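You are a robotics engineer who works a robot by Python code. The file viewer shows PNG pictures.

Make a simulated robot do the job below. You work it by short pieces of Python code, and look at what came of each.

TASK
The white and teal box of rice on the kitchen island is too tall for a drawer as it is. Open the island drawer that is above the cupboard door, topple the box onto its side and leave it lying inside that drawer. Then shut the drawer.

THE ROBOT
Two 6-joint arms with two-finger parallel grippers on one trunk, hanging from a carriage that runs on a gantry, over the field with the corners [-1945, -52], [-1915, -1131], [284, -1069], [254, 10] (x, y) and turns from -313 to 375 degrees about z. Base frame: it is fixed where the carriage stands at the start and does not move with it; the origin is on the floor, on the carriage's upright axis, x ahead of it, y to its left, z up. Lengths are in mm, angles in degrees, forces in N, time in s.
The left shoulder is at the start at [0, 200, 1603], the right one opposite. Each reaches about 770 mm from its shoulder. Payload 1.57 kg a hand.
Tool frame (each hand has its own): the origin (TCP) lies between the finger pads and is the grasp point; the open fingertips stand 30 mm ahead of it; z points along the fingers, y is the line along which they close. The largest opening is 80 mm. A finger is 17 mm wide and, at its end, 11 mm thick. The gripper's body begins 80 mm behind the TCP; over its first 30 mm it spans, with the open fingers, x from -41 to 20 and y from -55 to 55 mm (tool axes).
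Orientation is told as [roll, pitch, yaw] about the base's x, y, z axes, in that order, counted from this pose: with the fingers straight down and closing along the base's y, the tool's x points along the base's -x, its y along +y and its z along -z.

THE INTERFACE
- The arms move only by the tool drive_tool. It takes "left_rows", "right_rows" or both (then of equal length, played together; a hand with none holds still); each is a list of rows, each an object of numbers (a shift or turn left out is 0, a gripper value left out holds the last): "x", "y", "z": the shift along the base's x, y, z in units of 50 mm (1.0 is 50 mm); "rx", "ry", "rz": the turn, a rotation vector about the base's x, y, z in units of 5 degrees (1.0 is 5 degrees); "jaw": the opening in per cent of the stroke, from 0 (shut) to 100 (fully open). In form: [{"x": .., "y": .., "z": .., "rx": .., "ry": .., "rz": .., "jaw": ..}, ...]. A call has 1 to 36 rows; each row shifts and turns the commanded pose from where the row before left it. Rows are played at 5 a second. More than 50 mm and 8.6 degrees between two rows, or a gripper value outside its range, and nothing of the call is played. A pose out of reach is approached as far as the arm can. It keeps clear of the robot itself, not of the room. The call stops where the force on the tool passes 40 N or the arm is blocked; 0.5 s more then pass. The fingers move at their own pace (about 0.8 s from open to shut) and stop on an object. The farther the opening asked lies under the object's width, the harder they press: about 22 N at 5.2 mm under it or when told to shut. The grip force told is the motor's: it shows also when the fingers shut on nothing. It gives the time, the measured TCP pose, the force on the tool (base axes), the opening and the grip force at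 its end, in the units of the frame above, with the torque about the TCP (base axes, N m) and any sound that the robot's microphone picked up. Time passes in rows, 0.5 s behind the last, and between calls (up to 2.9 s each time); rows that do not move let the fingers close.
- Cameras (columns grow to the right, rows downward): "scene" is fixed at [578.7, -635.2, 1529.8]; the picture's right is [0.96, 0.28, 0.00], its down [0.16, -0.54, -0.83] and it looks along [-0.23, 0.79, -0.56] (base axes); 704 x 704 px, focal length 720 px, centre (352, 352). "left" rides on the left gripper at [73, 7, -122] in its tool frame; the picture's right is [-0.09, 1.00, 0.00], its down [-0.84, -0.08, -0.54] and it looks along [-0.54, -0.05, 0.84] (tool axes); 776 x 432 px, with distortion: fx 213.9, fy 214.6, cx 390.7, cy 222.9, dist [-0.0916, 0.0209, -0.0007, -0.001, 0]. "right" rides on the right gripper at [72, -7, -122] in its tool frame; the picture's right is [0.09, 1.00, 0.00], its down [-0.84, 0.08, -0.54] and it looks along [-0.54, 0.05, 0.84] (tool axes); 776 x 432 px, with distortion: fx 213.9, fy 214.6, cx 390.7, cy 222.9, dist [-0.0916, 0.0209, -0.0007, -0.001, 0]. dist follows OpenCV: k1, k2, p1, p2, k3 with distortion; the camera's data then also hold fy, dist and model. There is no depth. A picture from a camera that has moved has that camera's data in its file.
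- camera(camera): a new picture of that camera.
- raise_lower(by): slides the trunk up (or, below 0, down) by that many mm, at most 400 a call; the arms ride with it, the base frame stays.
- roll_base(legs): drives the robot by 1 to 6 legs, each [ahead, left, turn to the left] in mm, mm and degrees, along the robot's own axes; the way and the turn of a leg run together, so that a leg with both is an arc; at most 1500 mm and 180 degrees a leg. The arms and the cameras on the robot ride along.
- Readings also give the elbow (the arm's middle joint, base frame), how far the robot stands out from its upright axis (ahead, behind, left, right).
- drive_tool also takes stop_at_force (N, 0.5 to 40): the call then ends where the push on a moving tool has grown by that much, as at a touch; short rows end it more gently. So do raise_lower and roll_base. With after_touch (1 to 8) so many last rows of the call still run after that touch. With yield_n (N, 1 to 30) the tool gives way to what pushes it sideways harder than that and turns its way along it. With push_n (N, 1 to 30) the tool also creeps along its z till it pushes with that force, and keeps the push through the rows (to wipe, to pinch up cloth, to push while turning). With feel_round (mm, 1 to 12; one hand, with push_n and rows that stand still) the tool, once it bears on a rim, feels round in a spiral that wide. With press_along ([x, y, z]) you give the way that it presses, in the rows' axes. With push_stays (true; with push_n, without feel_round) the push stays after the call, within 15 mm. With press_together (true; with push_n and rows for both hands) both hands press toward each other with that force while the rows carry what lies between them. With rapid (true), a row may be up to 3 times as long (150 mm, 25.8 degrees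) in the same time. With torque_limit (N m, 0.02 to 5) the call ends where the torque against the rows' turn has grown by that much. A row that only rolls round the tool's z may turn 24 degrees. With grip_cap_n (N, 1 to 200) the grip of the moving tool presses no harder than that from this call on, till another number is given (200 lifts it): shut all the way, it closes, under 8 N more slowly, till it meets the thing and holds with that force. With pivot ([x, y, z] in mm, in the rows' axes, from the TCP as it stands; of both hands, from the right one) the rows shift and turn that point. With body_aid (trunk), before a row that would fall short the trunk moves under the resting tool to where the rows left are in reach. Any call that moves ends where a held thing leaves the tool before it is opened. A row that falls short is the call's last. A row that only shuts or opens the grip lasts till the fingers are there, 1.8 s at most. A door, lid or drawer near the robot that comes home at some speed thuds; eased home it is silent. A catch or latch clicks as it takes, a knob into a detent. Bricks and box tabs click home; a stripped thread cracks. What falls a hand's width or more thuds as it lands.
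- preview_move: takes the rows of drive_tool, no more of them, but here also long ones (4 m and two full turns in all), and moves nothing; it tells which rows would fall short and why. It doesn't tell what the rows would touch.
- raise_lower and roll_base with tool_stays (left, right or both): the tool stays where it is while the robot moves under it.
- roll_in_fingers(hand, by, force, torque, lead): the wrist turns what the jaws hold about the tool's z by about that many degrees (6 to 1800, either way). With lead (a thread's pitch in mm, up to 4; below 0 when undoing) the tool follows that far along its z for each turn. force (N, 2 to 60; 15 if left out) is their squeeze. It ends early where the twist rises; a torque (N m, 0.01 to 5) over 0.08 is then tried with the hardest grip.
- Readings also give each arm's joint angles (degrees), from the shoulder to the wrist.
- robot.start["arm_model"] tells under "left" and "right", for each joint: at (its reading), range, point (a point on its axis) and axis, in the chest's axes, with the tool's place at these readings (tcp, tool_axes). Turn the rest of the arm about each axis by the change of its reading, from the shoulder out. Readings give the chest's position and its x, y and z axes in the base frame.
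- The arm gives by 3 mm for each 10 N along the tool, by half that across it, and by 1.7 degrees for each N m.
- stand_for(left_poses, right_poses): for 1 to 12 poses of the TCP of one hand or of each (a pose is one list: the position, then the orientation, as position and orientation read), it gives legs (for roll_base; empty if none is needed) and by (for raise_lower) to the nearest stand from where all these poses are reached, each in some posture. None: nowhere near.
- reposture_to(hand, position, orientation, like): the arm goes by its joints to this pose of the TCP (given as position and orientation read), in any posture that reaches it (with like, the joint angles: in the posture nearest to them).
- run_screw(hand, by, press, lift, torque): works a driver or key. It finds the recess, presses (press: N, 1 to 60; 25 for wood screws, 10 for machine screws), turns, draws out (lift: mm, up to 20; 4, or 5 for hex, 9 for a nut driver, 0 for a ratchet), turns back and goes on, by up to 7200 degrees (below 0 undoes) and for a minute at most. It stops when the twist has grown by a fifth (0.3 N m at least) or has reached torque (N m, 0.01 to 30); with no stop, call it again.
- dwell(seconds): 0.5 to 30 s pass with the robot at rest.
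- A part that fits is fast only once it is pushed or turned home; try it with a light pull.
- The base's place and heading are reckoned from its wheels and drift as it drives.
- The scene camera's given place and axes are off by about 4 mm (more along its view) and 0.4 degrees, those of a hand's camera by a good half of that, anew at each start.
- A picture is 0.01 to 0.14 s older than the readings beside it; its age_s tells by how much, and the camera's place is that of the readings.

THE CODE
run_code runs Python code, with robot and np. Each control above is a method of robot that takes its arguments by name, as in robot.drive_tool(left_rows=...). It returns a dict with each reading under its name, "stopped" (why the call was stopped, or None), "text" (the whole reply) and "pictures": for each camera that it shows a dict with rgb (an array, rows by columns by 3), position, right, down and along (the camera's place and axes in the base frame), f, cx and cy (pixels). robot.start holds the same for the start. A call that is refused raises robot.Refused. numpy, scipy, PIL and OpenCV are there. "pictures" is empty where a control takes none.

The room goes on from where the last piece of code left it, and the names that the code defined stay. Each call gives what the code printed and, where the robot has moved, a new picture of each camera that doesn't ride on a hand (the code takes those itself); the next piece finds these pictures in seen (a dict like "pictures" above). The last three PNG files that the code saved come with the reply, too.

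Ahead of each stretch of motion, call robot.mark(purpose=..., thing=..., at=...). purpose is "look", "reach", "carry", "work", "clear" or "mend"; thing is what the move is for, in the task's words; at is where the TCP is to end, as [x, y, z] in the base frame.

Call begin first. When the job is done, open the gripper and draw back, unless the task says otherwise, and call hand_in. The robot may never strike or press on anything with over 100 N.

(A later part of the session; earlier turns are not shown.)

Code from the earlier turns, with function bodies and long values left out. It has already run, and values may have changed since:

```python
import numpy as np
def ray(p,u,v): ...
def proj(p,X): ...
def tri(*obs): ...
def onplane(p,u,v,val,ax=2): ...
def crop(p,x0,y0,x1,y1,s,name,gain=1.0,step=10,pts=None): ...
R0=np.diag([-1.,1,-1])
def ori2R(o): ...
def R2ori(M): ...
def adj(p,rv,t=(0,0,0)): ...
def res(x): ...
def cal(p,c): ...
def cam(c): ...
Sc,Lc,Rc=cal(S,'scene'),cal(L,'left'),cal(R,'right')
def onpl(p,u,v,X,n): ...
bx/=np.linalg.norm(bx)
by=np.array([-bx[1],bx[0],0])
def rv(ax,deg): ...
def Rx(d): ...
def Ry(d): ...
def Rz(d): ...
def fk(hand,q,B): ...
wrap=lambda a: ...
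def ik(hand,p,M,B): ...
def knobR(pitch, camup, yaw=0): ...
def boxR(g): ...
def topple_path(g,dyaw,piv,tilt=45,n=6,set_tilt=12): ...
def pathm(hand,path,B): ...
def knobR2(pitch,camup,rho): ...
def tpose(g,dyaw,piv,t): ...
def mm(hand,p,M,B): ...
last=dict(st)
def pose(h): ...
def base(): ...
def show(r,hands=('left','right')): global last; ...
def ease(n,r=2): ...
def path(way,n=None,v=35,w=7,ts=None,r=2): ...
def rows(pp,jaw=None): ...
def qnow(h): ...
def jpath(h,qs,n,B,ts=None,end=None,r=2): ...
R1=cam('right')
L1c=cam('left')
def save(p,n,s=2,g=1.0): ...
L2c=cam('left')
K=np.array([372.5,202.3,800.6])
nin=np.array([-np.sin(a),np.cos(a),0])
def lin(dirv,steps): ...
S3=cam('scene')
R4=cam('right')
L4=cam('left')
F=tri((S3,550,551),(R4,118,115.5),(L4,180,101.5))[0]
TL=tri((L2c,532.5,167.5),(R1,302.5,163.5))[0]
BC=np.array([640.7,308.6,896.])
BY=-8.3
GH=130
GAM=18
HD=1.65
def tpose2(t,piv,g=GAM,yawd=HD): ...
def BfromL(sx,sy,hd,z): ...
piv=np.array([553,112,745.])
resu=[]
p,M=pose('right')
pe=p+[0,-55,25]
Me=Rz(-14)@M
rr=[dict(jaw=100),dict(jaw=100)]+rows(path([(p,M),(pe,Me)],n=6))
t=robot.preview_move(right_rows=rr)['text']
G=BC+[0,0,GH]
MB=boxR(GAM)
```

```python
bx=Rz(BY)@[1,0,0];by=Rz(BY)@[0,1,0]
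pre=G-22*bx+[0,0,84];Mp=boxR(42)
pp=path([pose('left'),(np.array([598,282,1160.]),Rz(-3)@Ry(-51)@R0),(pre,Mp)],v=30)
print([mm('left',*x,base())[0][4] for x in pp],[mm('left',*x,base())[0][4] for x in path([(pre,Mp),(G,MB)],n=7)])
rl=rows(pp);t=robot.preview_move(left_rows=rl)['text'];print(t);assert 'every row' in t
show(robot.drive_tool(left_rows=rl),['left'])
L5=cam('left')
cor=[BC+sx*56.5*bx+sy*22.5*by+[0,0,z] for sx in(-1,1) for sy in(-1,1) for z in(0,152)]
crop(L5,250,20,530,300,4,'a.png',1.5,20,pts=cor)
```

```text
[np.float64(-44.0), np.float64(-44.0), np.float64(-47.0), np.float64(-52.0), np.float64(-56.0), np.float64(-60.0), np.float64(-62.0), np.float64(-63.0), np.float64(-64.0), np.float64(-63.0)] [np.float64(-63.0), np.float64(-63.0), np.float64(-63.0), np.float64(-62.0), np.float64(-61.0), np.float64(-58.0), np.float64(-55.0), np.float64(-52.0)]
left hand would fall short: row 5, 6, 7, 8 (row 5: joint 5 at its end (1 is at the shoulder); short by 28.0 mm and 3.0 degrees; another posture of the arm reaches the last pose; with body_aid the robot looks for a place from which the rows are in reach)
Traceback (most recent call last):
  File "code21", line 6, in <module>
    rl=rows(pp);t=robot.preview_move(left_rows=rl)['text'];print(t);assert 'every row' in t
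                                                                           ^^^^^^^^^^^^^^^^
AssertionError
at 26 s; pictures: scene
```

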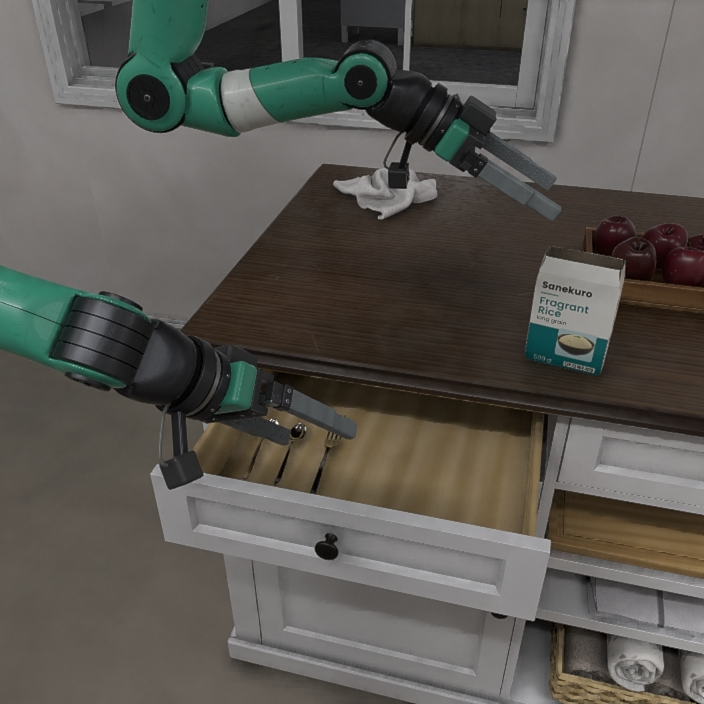

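```python
pre=G-22*bx+[0,0,74];Mp=Rz(-1)@Ry(-51)@R0
pp=path([pose('left'),(np.array([598,298,1145.]),Rz(8)@Ry(-55)@R0),(pre,Mp)],v=26)
mid=(G-8*bx+[0,0,20],boxR(32))
pp2=path([(pre,Mp),mid,(G,MB)],n=8)
print([float(mm('left',*x,base())[0][4]) for x in pp+pp2]);print([x[0].round() for x in pp])
t=robot.preview_move(left_rows=rows(pp)+rows(pp2))['text'];print(t)
if 'every row' in t:
    show(robot.drive_tool(left_rows=rows(pp)),['left'])
    L5=cam('left')
    cor=[BC+sx*56.5*bx+sy*22.5*by+[0,0,z] for sx in(-1,1) for sy in(-1,1) for z in(0,152)]
    crop(L5,250,0,530,280,4,'a.png',1.5,20,pts=cor)
```

```text
[-44.0, -44.0, -44.0, -46.0, -47.0, -47.0, -47.0, -46.0, -46.0, -48.0, -48.0, -48.0, -49.0, -51.0, -52.0, -54.0, -54.0, -54.0, -53.0, -52.0]
[array([ 561.,  175., 1220.]), array([ 562.,  185., 1218.]), array([ 565.,  204., 1213.]), array([ 570.,  230., 1203.]), array([ 576.,  253., 1191.]), array([ 583.,  272., 1176.]), array([ 590.,  287., 1161.]), array([ 598.,  298., 1144.]), array([ 608.,  307., 1124.]), array([ 615.,  310., 1108.]), array([ 619.,  312., 1100.])]
every row is in reach
stopped: None clock 28.8 base (180.4, -61.3, -12.2, 1601.5)
left position=[620.7, 309.1, 1100.6] orientation=[-0.1, -51.3, -0.7] contact_force=[0.1, 0.2, 0.4] wrist_torque=[0.03, -0.03, -0.02] width=80.0 grasp_force=0.0 joint angles=[51.1, 3.9, 0.0, 79.6, 42.0, -48.1, -58.4]
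  | left joints allow a turn about the tool's z of: [110.0, -230.0]
at 29 s; pictures: scene, a.png
```

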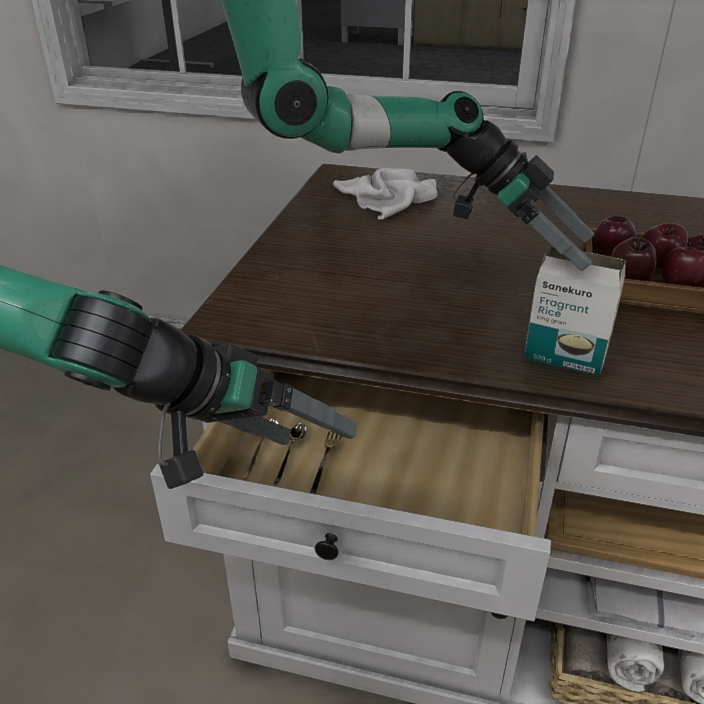

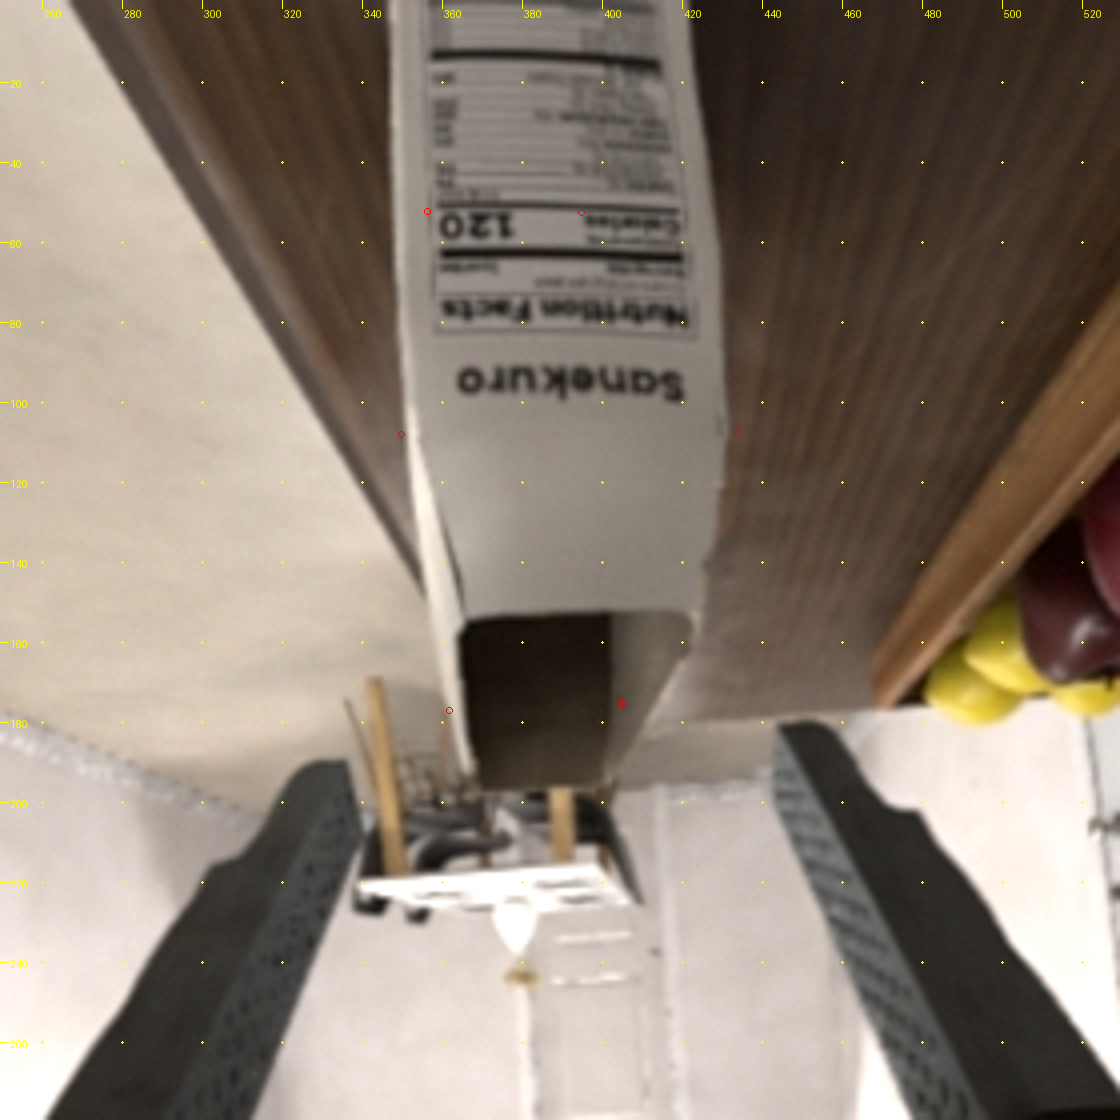

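```python
G=BC+[0,0,GH]-2*bx
mid=(G-7*bx+[0,0,20],boxR(33))
rl=rows(path([pose('left'),mid,(G,MB)],n=8))
t=robot.preview_move(left_rows=rl)['text'];print(t);assert 'every row' in t
show(robot.drive_tool(left_rows=rl),['left']);print(G,R2ori(MB))
L6=cam('left');crop(L6,250,80,530,360,4,'a.png',1.8,20,pts=cor)
```

```text
every row is in reach
stopped: None clock 30.9 base (180.3, -61.4, -12.2, 1601.5)
left position=[637.4, 310.9, 1026.6] orientation=[0.1, -17.9, -8.6] contact_force=[-0.3, 0.7, -0.5] wrist_torque=[-0.03, -0.01, 0.0] width=80.0 grasp_force=0.1 joint angles=[40.6, 31.8, 0.0, 35.8, 13.1, -53.7, -43.3]
  | left joints allow a turn about the tool's z of: [130.0, -210.0]
[ 638.72094842  308.8887124  1026.        ] [  0.  -18.   -8.3]
at 31 s; pictures: scene, a.png
```

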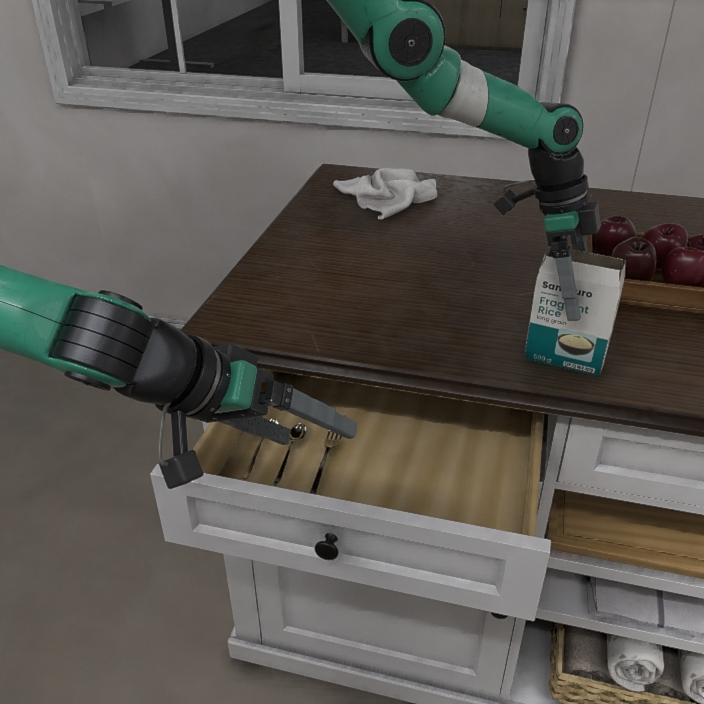

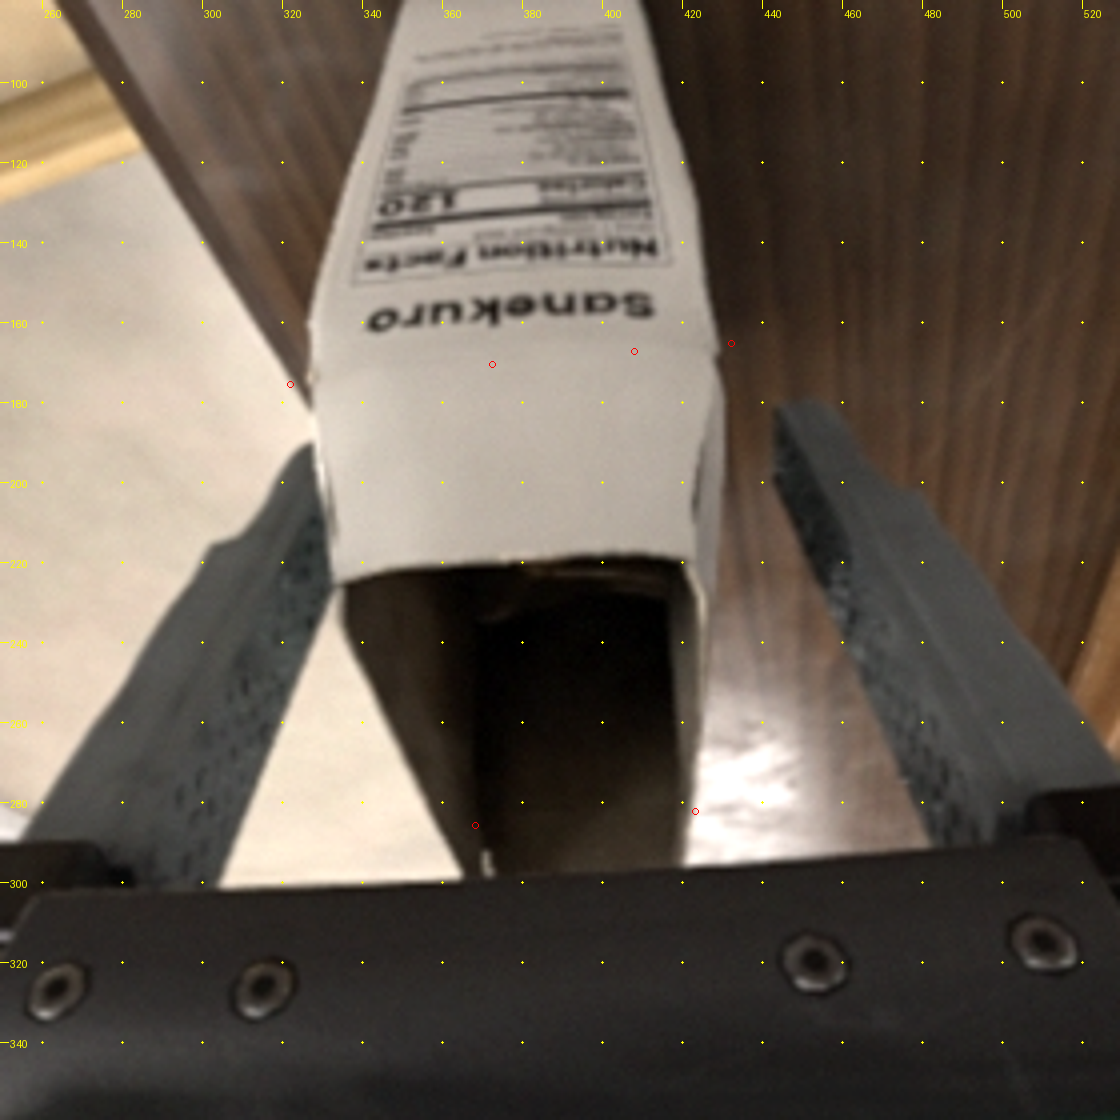

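```python
d=(-1.7*by+1.0*bx)/50
show(robot.drive_tool(left_rows=[dict(x=d[0],y=d[1],jaw=0),dict(jaw=0),dict(jaw=0)]),['left'])
pg,Mg=pose('left')
# box frame in tool frame
Rb0=Rz(BY);relR=Mg.T@Rb0;relp=Mg.T@(BC-pg);relp[1]=0
def boxpts(p,M): return np.array([p+M@(relp+relR@[sx*56.5,sy*22.5,z]) for z in(0,174) for sx in(-1,1) for sy in(-1,1)])
Bn=base();DH=25
BT=BfromL(135,-215,Bn[2]+DH,1393);print('BT',BT)
T0=18
ps,Ms,dT=tpose2(T0,piv)
print('setdown',ps,mm('left',ps,Ms,BT),boxpts(ps,Ms).round())
def torel(p,M,Ba,Bb):
    R_=Rz(Bb[2]-Ba[2]);return R_@(p-[Ba[0],Ba[1],Ba[3]])+[Bb[0],Bb[1],Bb[3]],R_@M
pl_,Ml_=torel(ps,Ms,BT,Bn);print('lifted',pl_,R2ori(Ml_))
az=Rz(25)@[0,-1.,0]
w1=(pg+[13,4,12],rv(az,4)@Mg)
w2=(pg+[36,3,27],rv(az,9)@Rz(16)@Mg)
pp=path([(pg,Mg),w1,w2,(pl_,Ml_)],n=15,ts=[0,.13,.35,1])
for p,M in pp:print(p.round(),mm('left',p,M,Bn),boxpts(p,M)[:,2].min().round(1),boxpts(p,M)[:,1].max().round())
print(max(np.linalg.norm([r['rx'],r['ry'],r['rz']])*5 for r in rows(pp)))
print(robot.preview_move(left_rows=rows(pp))['text'])
```

```text
stopped: None clock 32.0 base (180.4, -61.3, -12.2, 1601.4)
left position=[637.6, 308.5, 1025.9] orientation=[0.0, -17.9, -8.5] contact_force=[-0.2, 0.2, 0.6] wrist_torque=[-0.02, 0.07, 0.02] width=47.2 grasp_force=21.9 joint angles=[40.4, 32.0, 0.0, 35.2, 13.2, -53.4, -43.2]
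  | left joints allow a turn about the tool's z of: [130.0, -210.0]
BT (np.float64(179.22108012484568), np.float64(-409.6398111193904), 12.8, 1393)
setdown [534.23434641 111.45943853 875.59022949] (array([ 24.,  34.,  43.,  -6., -53.,  60.]), 17, 421) [[597.  60. 759.]
 [555.  59. 745.]
 [594. 173. 759.]
 [551. 172. 745.]
 [544.  58. 924.]
 [501.  57. 911.]
 [540. 171. 925.]
 [497. 170. 911.]]
lifted [ 722.37734682  260.94121828 1083.99022949] [-18.86225973 -17.09114627  72.38360741]
[ 638.  308. 1026.] (array([ 40.,  32.,  35.,  13., -53., -43.]), 8, 393) 896.0 338.0
[ 640.  310. 1028.] (array([ 40.,  32.,  36.,  13., -53., -43.]), 10, 393) 897.8 340.0
[ 645.  312. 1033.] (array([ 40.,  31.,  39.,  13., -53., -43.]), 12, 392) 901.2 344.0
[ 653.  312. 1040.] (array([ 40.,  29.,  42.,  13., -53., -42.]), 16, 391) 905.6 347.0
[ 661.  312. 1045.] (array([ 38.,  28.,  46.,  11., -51., -36.]), 20, 386) 909.3 345.0
[ 670.  312. 1050.] (array([ 37.,  27.,  48.,   8., -50., -25.]), 23, 384) 913.1 347.0
[ 677.  311. 1055.] (array([ 35.,  27.,  48.,   5., -49., -16.]), 23, 388) 917.7 352.0
[ 683.  309. 1059.] (array([ 34.,  28.,  48.,   3., -49.,  -7.]), 22, 392) 922.5 354.0
[ 690.  306. 1063.] (array([ 32.,  29.,  47.,   0., -49.,   2.]), 21, 397) 926.5 354.0
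[ 696.  301. 1068.] (array([ 31.,  30.,  46.,  -2., -50.,  12.]), 21, 402) 930.0 352.0
[ 702.  295. 1071.] (array([ 29.,  31.,  45.,  -4., -50.,  22.]), 20, 406) 933.7 348.0
[ 708.  288. 1075.] (array([ 28.,  32.,  45.,  -5., -51.,  31.]), 18, 411) 937.7 346.0
[ 713.  280. 1078.] (array([ 27.,  33.,  44.,  -6., -52.,  41.]), 18, 415) 942.1 343.0
[ 718.  271. 1081.] (array([ 25.,  34.,  43.,  -6., -52.,  50.]), 17, 419) 947.3 337.0
[ 721.  264. 1083.] (array([ 25.,  34.,  43.,  -6., -53.,  57.]), 17, 420) 951.3 332.0
[ 722.  261. 1084.] (array([ 24.,  34.,  43.,  -6., -53.,  60.]), 17, 421) 953.5 329.0
8.394164113203775
every row is in reach
at 32 s; pictures: scene
```

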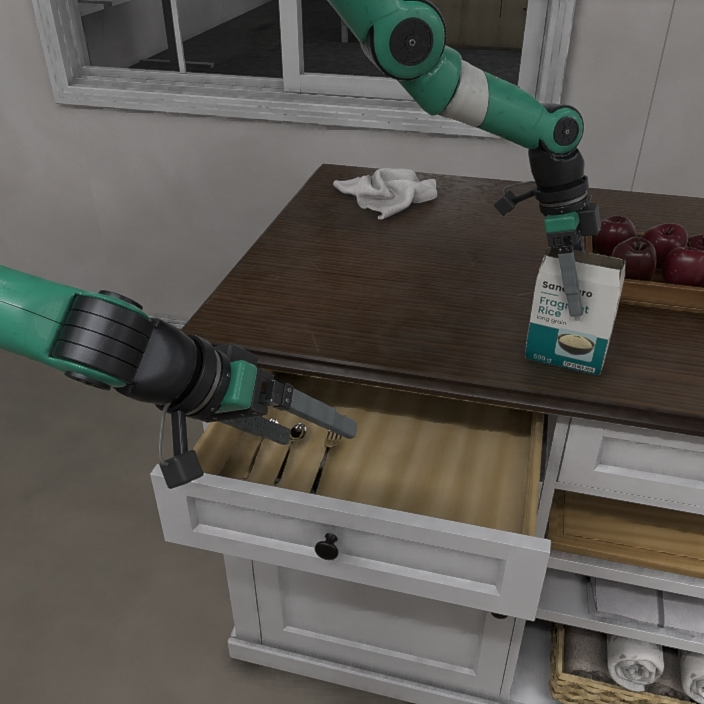

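```python
w0=(pg+[3,1,5],rv(az,1.6)@Mg);w1=(pg+[13,4,14],rv(az,4.5)@Mg);w2=(pg+[36,3,30],rv(az,9)@Rz(14)@Mg)
pp=path([(pg,Mg),w0,w1,w2,(pl_,Ml_)],n=17,ts=[0,.07,.17,.37,1])
print([float(mm('left',*x,Bn)[0][4]) for x in pp])
rl=rows(pp);t=robot.preview_move(left_rows=rl)['text'];print(t);assert 'every row' in t
robot.mark(purpose='carry',thing='white and teal box of rice (into the open drawer)',at=ps.round().tolist())
show(robot.drive_tool(left_rows=rl),['left'])
L7=cam('left');S7=cam('scene')
crop(L7,250,30,530,330,3,'a.png',1.5,20,pts=boxpts(*pose('left')));crop(S7,560,170,704,380,5,'b.png',1.3,20,pts=boxpts(*pose('left')))
```

```text
[-53.0, -54.0, -54.0, -54.0, -53.0, -52.0, -51.0, -50.0, -50.0, -50.0, -51.0, -51.0, -51.0, -52.0, -52.0, -53.0, -53.0, -53.0]
every row is in reach
stopped: None clock 36.7 base (180.2, -61.4, -12.2, 1601.4)
left position=[723.4, 261.2, 1083.3] orientation=[-18.5, -17.0, 72.4] contact_force=[-0.3, 0.1, -5.1] wrist_torque=[0.02, 0.04, 0.0] width=47.2 grasp_force=21.5 joint angles=[24.3, 34.9, 0.0, 42.6, -6.0, -53.1, 60.1]
  | left joints allow a turn about the tool's z of: [230.0, -110.0]
at 37 s; pictures: scene, a.png, b.png
```

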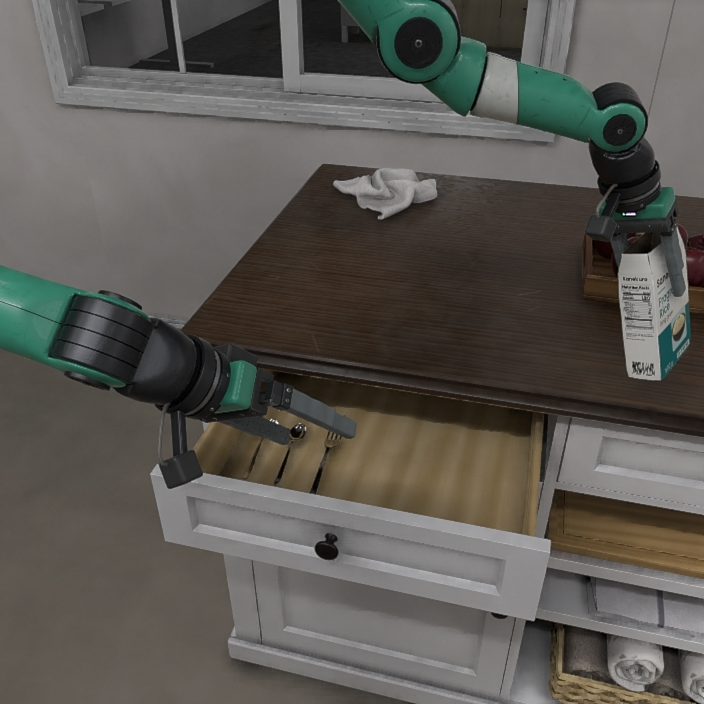

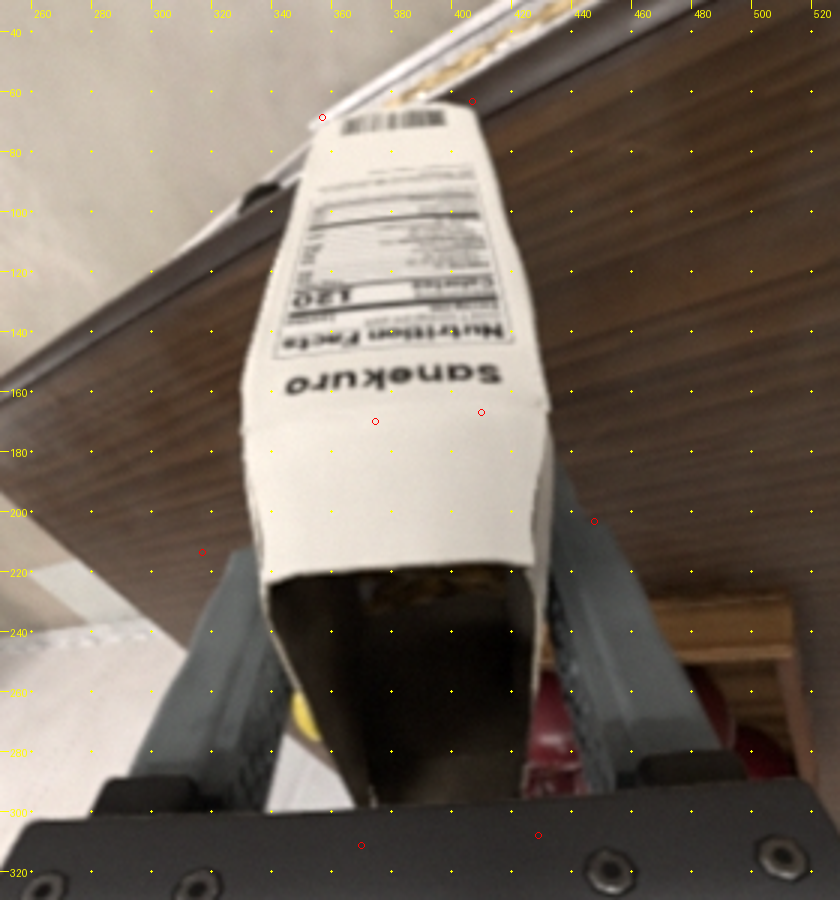

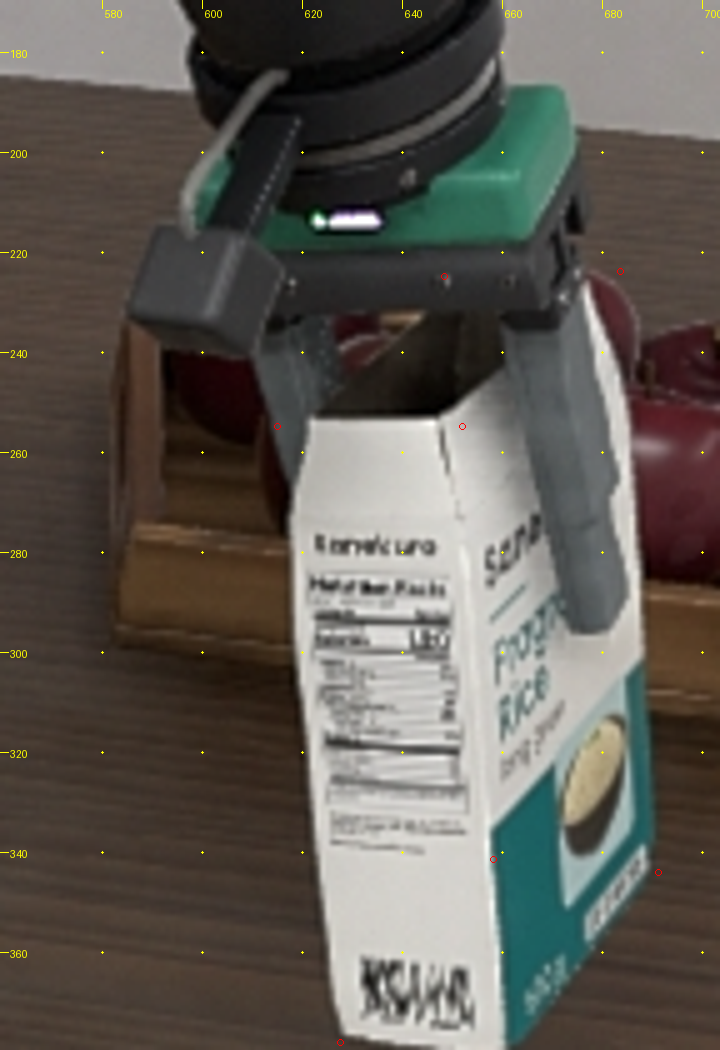

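```python
Bn=base();dh=BT[2]-Bn[2];v=Rz(-(Bn[2]+dh/2))@[BT[0]-Bn[0]-2,BT[1]-Bn[1],0]/np.sinc(dh/360)
print(v,dh)
show(robot.roll_base(legs=[[float(v[0]),float(v[1]),float(dh)]]))
L8=cam('left');S8=cam('scene');bp=boxpts(*pose('left'));print(bp.round())
crop(S8,400,250,580,480,4,'a.png',1.3,20,pts=bp)
crop(L8,0,0,776,432,2,'b.png',1.3,40,pts=[[646.8,-33.7,854.9],[645.8,-15.1,854.6],[131.6,-45.2,854.9],[561,201,875],[612,100,825],[312,90,745],[307,268,745]])
```

```text
[  -4.84055773 -350.99719254    0.        ] 25.0
stopped: None clock 39.3 base (180.4, -410.5, 13.4, 1601.7)
left position=[527.3, 115.2, 1083.5] orientation=[-18.8, -17.0, 98.2] contact_force=[0.5, -0.8, -5.4] wrist_torque=[0.01, 0.09, -0.02] width=47.2 grasp_force=22.4 joint angles=[24.4, 34.3, 0.0, 43.6, -5.8, -53.2, 59.9]
right position=[385.2, -382.5, 1062.3] orientation=[-33.9, -33.1, 123.6] contact_force=[0.5, 0.0, -0.4] wrist_torque=[-0.01, 0.01, -0.01] width=79.5 grasp_force=0.0 joint angles=[-17.5, -23.5, 0.0, 99.0, 41.6, -46.1, -103.9]
[[ 591.   65.  967.]
 [ 548.   63.  953.]
 [ 586.  177.  967.]
 [ 543.  175.  953.]
 [ 538.   62. 1132.]
 [ 495.   60. 1119.]
 [ 532.  175. 1132.]
 [ 490.  173. 1118.]]
at 39 s; pictures: scene, a.png, b.png
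```

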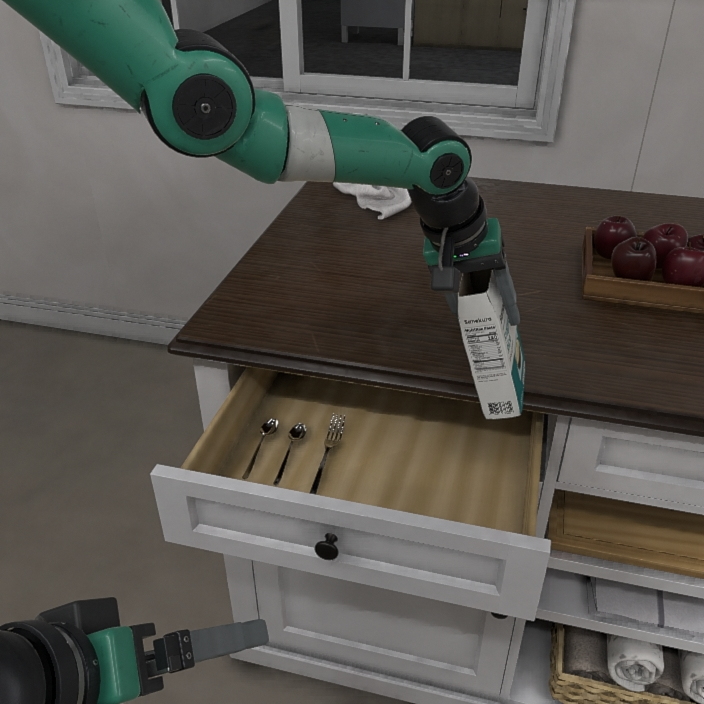

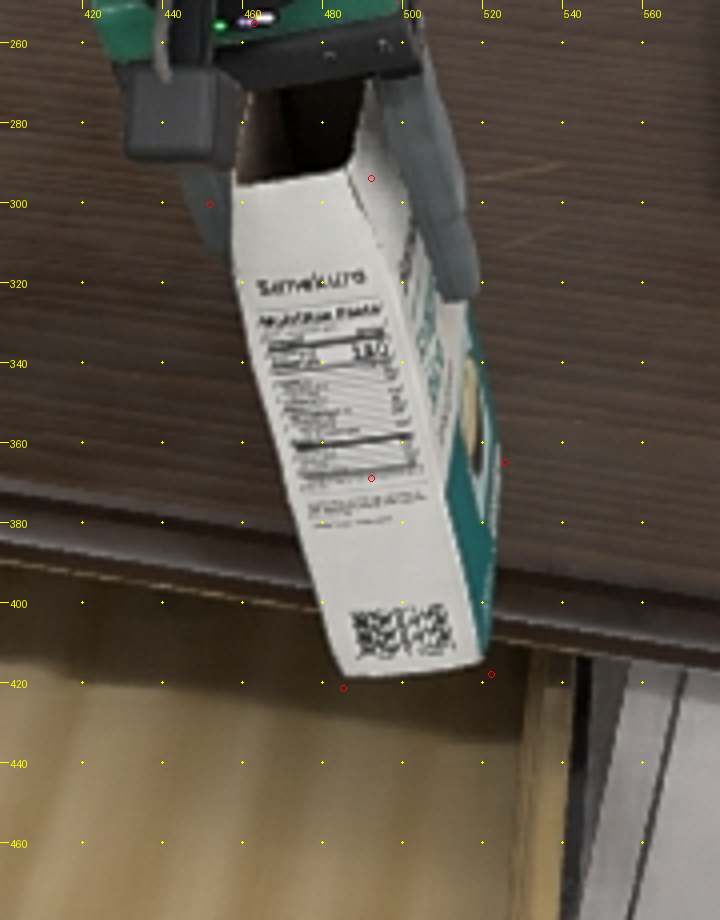

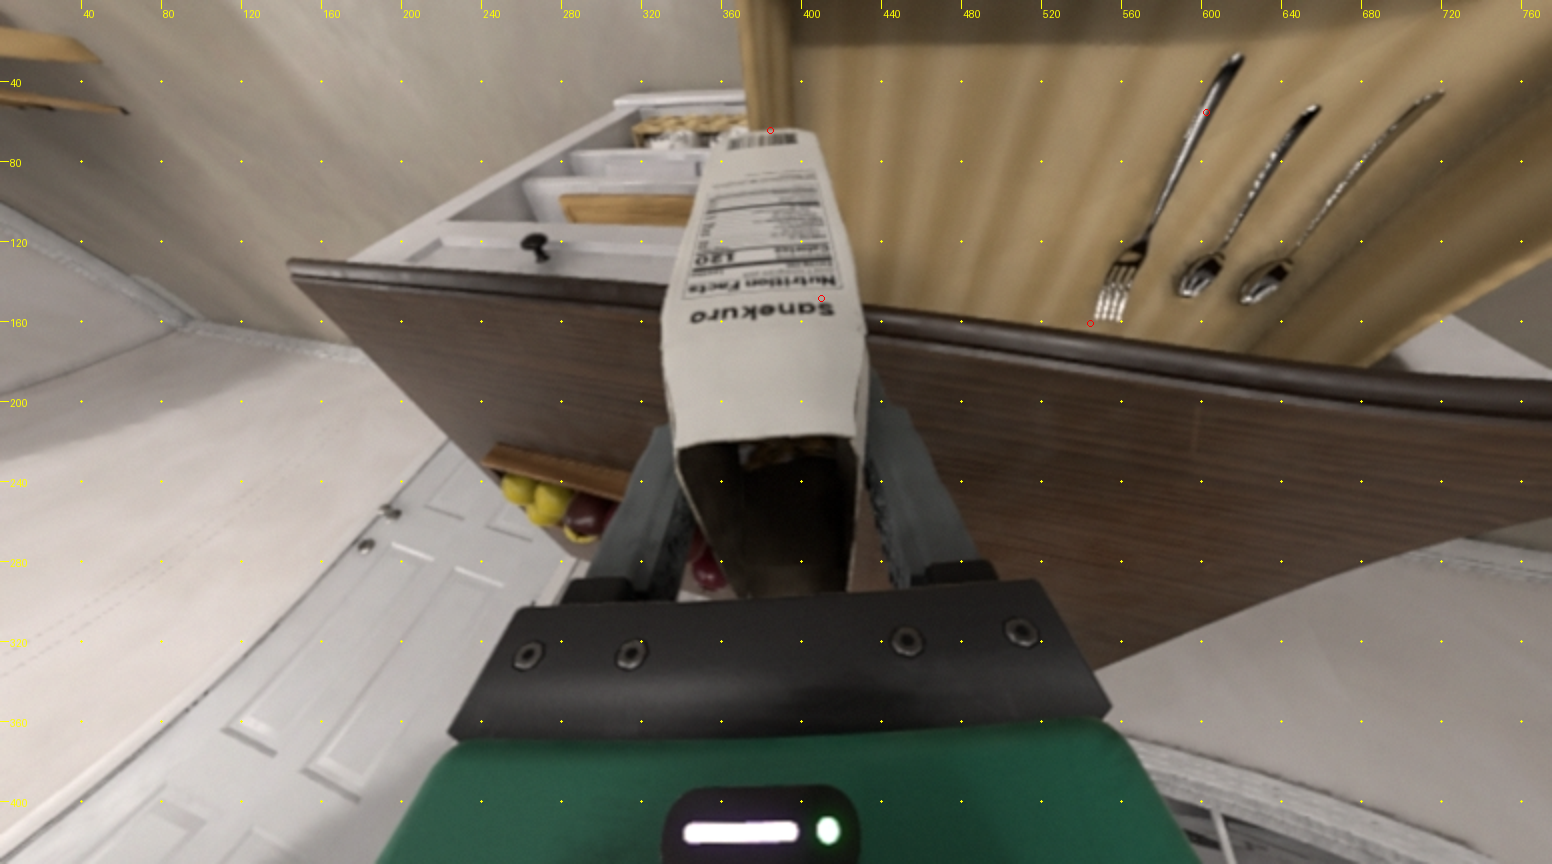

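```python
e1=tri((S8,245,477),(L8,718.5,46));e2=tri((S8,275.5,483.5),(L8,657,52));print(e1,e2)
lip=onplane(L8,440,152,875);print('lip',lip,onplane(L8,520,160,875))
zf=(e1[0][2]+e2[0][2])/2-2
assert 725<zf<760 and lip[1]>190
show(robot.raise_lower(by=float(zf+16-953)),['left'])
if last['stopped'] is None and last['left_contact_force'][2]<-3:
    show(robot.raise_lower(by=-32,stop_at_force=2.5),['left'])
print(boxpts(*pose('left')).round())
L9=cam('left');save(L9,'a.png',2,1.3)
```

```text
(array([199.9,  85.7, 742.5]), [0.6, 0.6]) (array([249.8,  87.2, 740.1]), [1.4, 1.4])
lip [513.8 199.9 875. ] [398.2 193.2 875. ]
stopped: None clock 42.2 base (178.8, -410.4, 13.4, 1403.5)
left position=[527.7, 115.0, 887.9] orientation=[-18.8, -17.1, 98.2] contact_force=[0.0, 0.0, -5.7] wrist_torque=[-0.01, 0.09, 0.0] width=47.2 grasp_force=22.0 joint angles=[24.4, 34.3, 0.0, 43.8, -5.8, -53.5, 59.9]
stopped: the force on the tool changed by as much as was asked; the commanded pose is now the measured one clock 44.4 base (179.1, -409.4, 13.4, 1380.3)
left position=[526.6, 115.0, 864.4] orientation=[-18.8, -17.1, 98.2] contact_force=[-0.3, 0.0, -6.3] wrist_torque=[-0.01, 0.08, 0.0] width=47.2 grasp_force=22.1 joint angles=[24.4, 34.0, 0.0, 43.9, -5.8, -53.3, 59.9]
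  | stopped: the force on the tool changed by as much as was asked; the commanded pose is now the measured one
[[590.  65. 748.]
 [548.  63. 734.]
 [585. 177. 748.]
 [542. 175. 734.]
 [537.  62. 913.]
 [494.  60. 899.]
 [532. 175. 913.]
 [489. 173. 899.]]
at 44 s; pictures: scene, a.png
```

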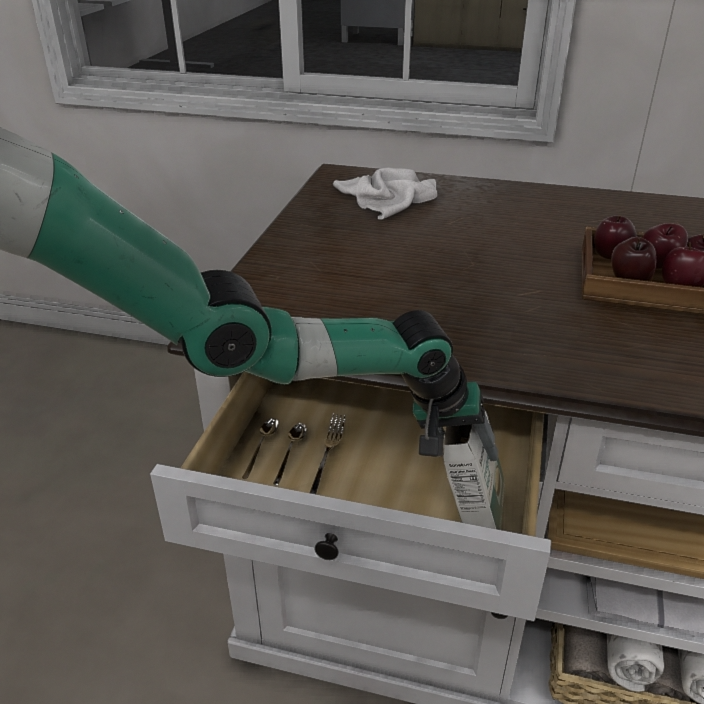

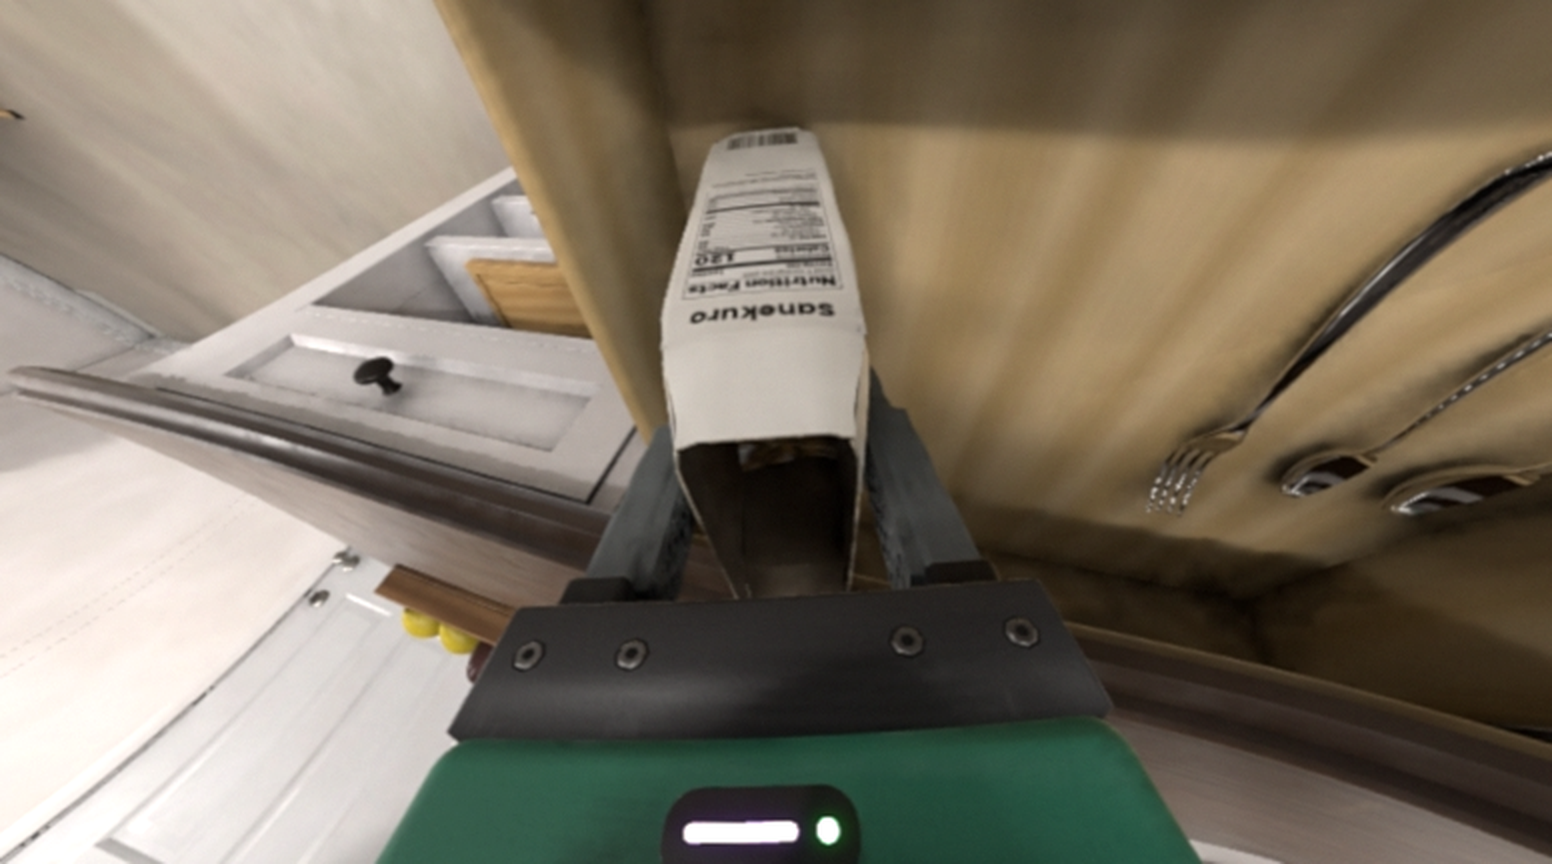

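```python
p0,M0=pose('left');bp=boxpts(p0,M0);pv=(bp[1]+bp[3])/2;print(pv)
axT=bp[1]-bp[3];axT[2]=0;axT/=np.linalg.norm(axT);dT=np.cross(axT,[0,0,1]);print(axT,dT)
tnow=np.degrees(np.arccos((M0@relR)[2,2]));print(tnow)
ppA=[(pv+rv(axT,(45-tnow)*s+1e-9)@(p0-pv)+[0,0,-1.5*s],rv(axT,(45-tnow)*s+1e-9)@M0) for s in ease(8)]
def ramp(p1,M1):
    tipT=np.array([6,40,30.]);t0=p1+M1@tipT
    print('tip',(t0-pv)@dT,t0[2]-pv[2]);lat=(t0-pv)@axT
    way=[(p1,M1)]
    for u,z,dg in[(114,49,3),(143,36,6),(168,21,8.5),(184,17,9.5)]:
        M=rv(M1[:,1],dg)@M1
        way.append((pv+u*dT+lat*axT+[0,0,z]-M@tipT,M))
    return path(way,n=14)
ppB=ramp(*ppA[-1])
for p,M in (ppA+ppB)[::2]+ppB[-1:]:print(p.round(),M[:,2].round(2),mm('left',p,M,base()),'cam',(p+M@[73,7,-122]).round(),(p+M@[98,7,-138]).round(),'tipout',(p+M@[8,51,30]).round())
print(robot.preview_move(left_rows=rows(ppA)+rows(ppB))['text'])
```

```text
[545.04765202 119.00940955 733.89061673]
[ 0.04720707 -0.99888512  0.        ] [-0.99888512 -0.04720707  0.        ]
17.940190875109316
tip 82.73599151208265 56.4901152922464
[527. 115. 864.] [ 0.28  0.32 -0.9 ] (array([ 25.,  34.,  45.,  -6., -54.,  60.]), 19, 420) cam [496.   6. 951.] [495. -22. 958.] tipout [488. 115. 819.]
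[516. 115. 862.] [ 0.35  0.32 -0.88] (array([ 27.,  28.,  54.,  -2., -53.,  57.]), 31, 399) cam [479.   6. 946.] [477. -23. 953.] tipout [481. 115. 814.]
[497. 114. 856.] [ 0.48  0.33 -0.81] (array([ 32.,  20.,  62.,   8., -46.,  49.]), 45, 360) cam [447.   4. 932.] [444. -25. 938.] tipout [469. 114. 803.]
[478. 113. 846.] [ 0.6   0.34 -0.72] (array([ 37.,  14.,  63.,  24., -38.,  35.]), 47, 328) cam [417.   3. 912.] [413. -26. 918.] tipout [459. 114. 789.]
[469. 112. 840.] [ 0.66  0.34 -0.67] (array([ 40.,  13.,  60.,  36., -33.,  24.]), 42, 314) cam [403.   2. 901.] [399. -27. 906.] tipout [455. 113. 782.]
[466. 112. 840.] [ 0.66  0.33 -0.67] (array([ 40.,  12.,  61.,  37., -34.,  23.]), 43, 313) cam [400.   2. 901.] [395. -26. 906.] tipout [452. 113. 782.]
[451. 112. 837.] [ 0.67  0.31 -0.68] (array([ 43.,  11.,  61.,  40., -37.,  18.]), 44, 308) cam [383.   5. 900.] [378. -24. 906.] tipout [437. 113. 779.]
[434. 112. 831.] [ 0.67  0.28 -0.68] (array([ 47.,  11.,  61.,  43., -41.,  12.]), 44, 304) cam [363.   8. 897.] [358. -21. 903.] tipout [420. 112. 773.]
[417. 113. 824.] [ 0.68  0.25 -0.69] (array([ 51.,  11.,  59.,  47., -43.,   7.]), 41, 301) cam [344.  11. 891.] [338. -17. 899.] tipout [403. 111. 766.]
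[401. 113. 815.] [ 0.68  0.23 -0.69] (array([ 54.,  12.,  56.,  50., -46.,   1.]), 35, 300) cam [326.  14. 885.] [319. -14. 892.] tipout [387. 110. 757.]
[385. 113. 805.] [ 0.69  0.2  -0.7 ] (array([ 58.,  13.,  52.,  52., -48.,  -5.]), 28, 300) cam [308.  17. 877.] [301. -11. 885.] tipout [371. 109. 747.]
[371. 113. 801.] [ 0.69  0.18 -0.7 ] (array([ 61.,  13.,  50.,  53., -50.,  -9.]), 25, 298) cam [292.  18. 874.] [285.  -9. 882.] tipout [357. 109. 743.]
[368. 113. 801.] [ 0.69  0.18 -0.7 ] (array([ 61.,  13.,  50.,  53., -51.,  -9.]), 25, 298) cam [289.  19. 873.] [282.  -9. 882.] tipout [354. 109. 743.]
every row is in reach
at 44 s; pictures: scene
```

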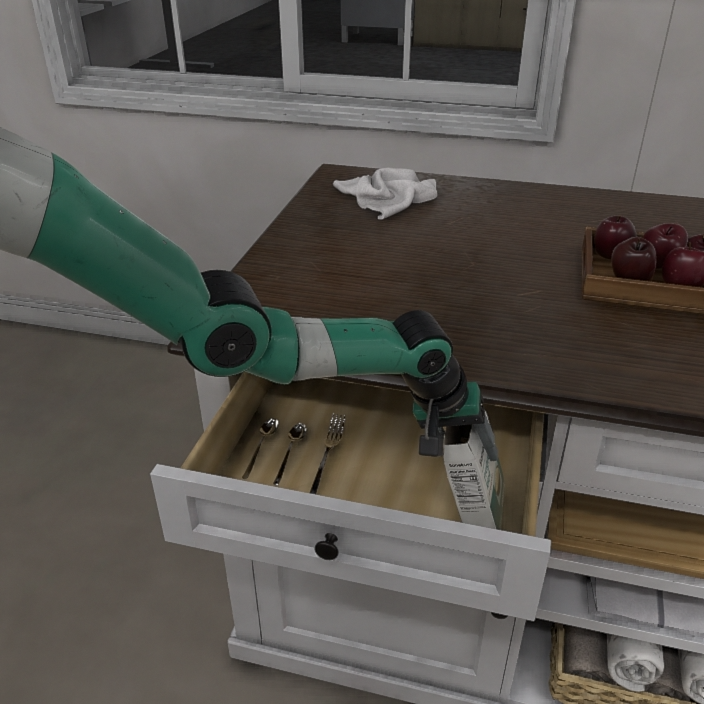

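```python
robot.mark(purpose='work',thing='white and teal box of rice (topple onto its side in the drawer)',at=ppB[-1][0].round().tolist())
show(robot.drive_tool(left_rows=rows(ppA)),['left'])
print(boxpts(*pose('left')).round())
L10=cam('left');save(L10,'a.png',2,1.3)
```

```text
stopped: None clock 46.5 base (179.5, -409.4, 13.4, 1380.3)
left position=[471.8, 110.6, 842.2] orientation=[-46.8, -12.5, 105.4] contact_force=[0.3, -2.3, 2.0] wrist_torque=[0.01, -0.29, -0.2] width=47.1 grasp_force=22.1 joint angles=[39.5, 12.9, 0.0, 59.7, 36.8, -33.2, 22.9]
  | left joints allow a turn about the tool's z of: [190.0, -150.0]
[[582.  62. 767.]
 [551.  60. 735.]
 [577. 175. 767.]
 [546. 173. 735.]
 [459.  57. 889.]
 [427.  55. 857.]
 [454. 169. 889.]
 [422. 168. 857.]]
at 47 s; pictures: scene, a.png
```

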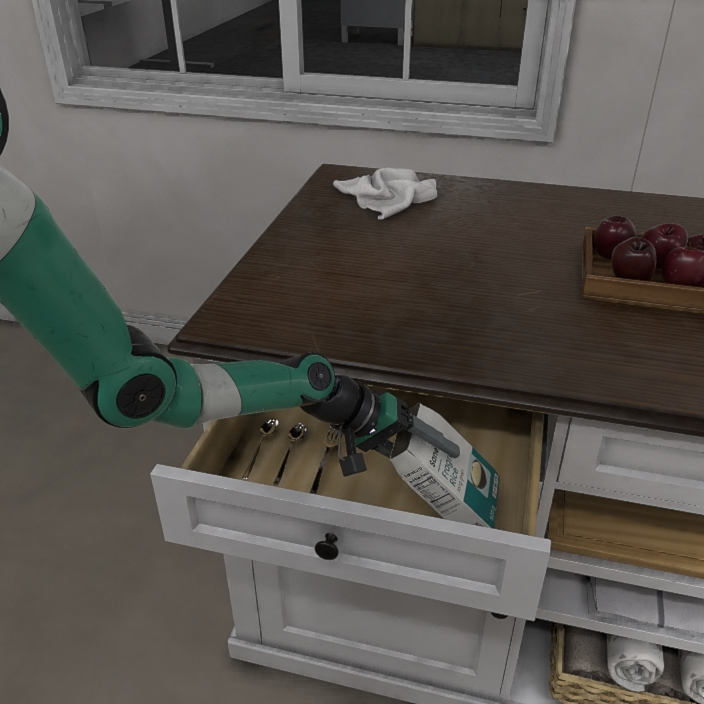

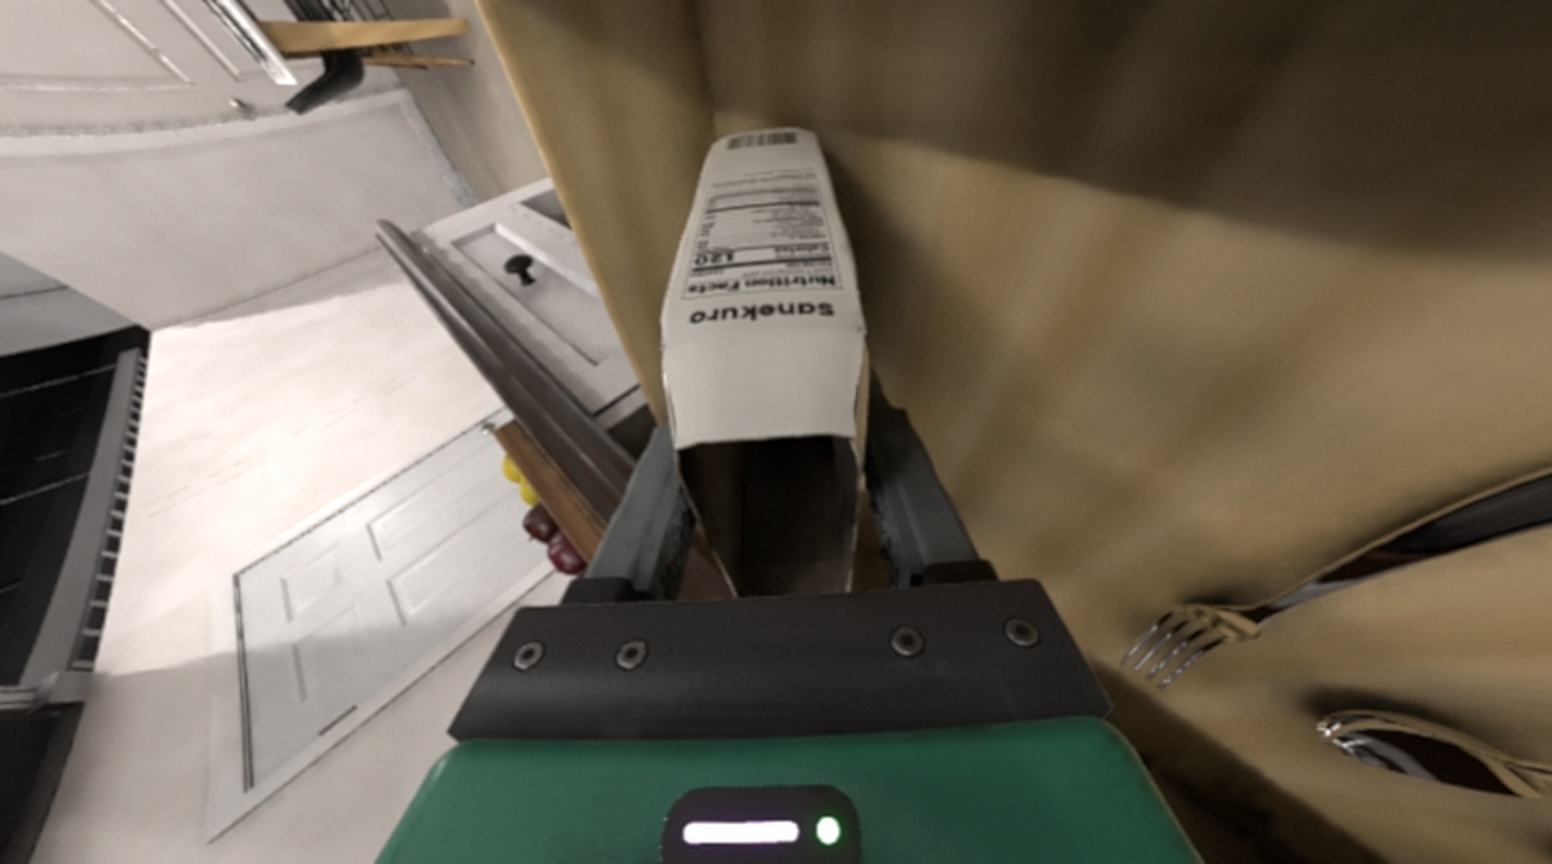

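```python
rl=[dict(jaw=72),dict(jaw=86)]+rows(ppB,{0:100})
show(robot.drive_tool(left_rows=rl),['left'])
L11=cam('left');save(L11,'a.png',2,1.4);S11=cam('scene');crop(S11,200,350,580,580,3,'b.png',1.3,20)
```

```text
stopped: None clock 51.7 base (179.3, -409.2, 13.4, 1380.3)
left position=[370.0, 112.1, 801.1] orientation=[-45.6, -6.1, 98.8] contact_force=[0.5, -0.2, 0.4] wrist_torque=[0.03, -0.02, -0.03] width=79.5 grasp_force=0.1 joint angles=[60.8, 13.9, 0.0, 48.7, 54.0, -50.0, -10.0]
  | left joints allow a turn about the tool's z of: [160.0, -180.0]
at 52 s; pictures: scene, a.png, b.png
```

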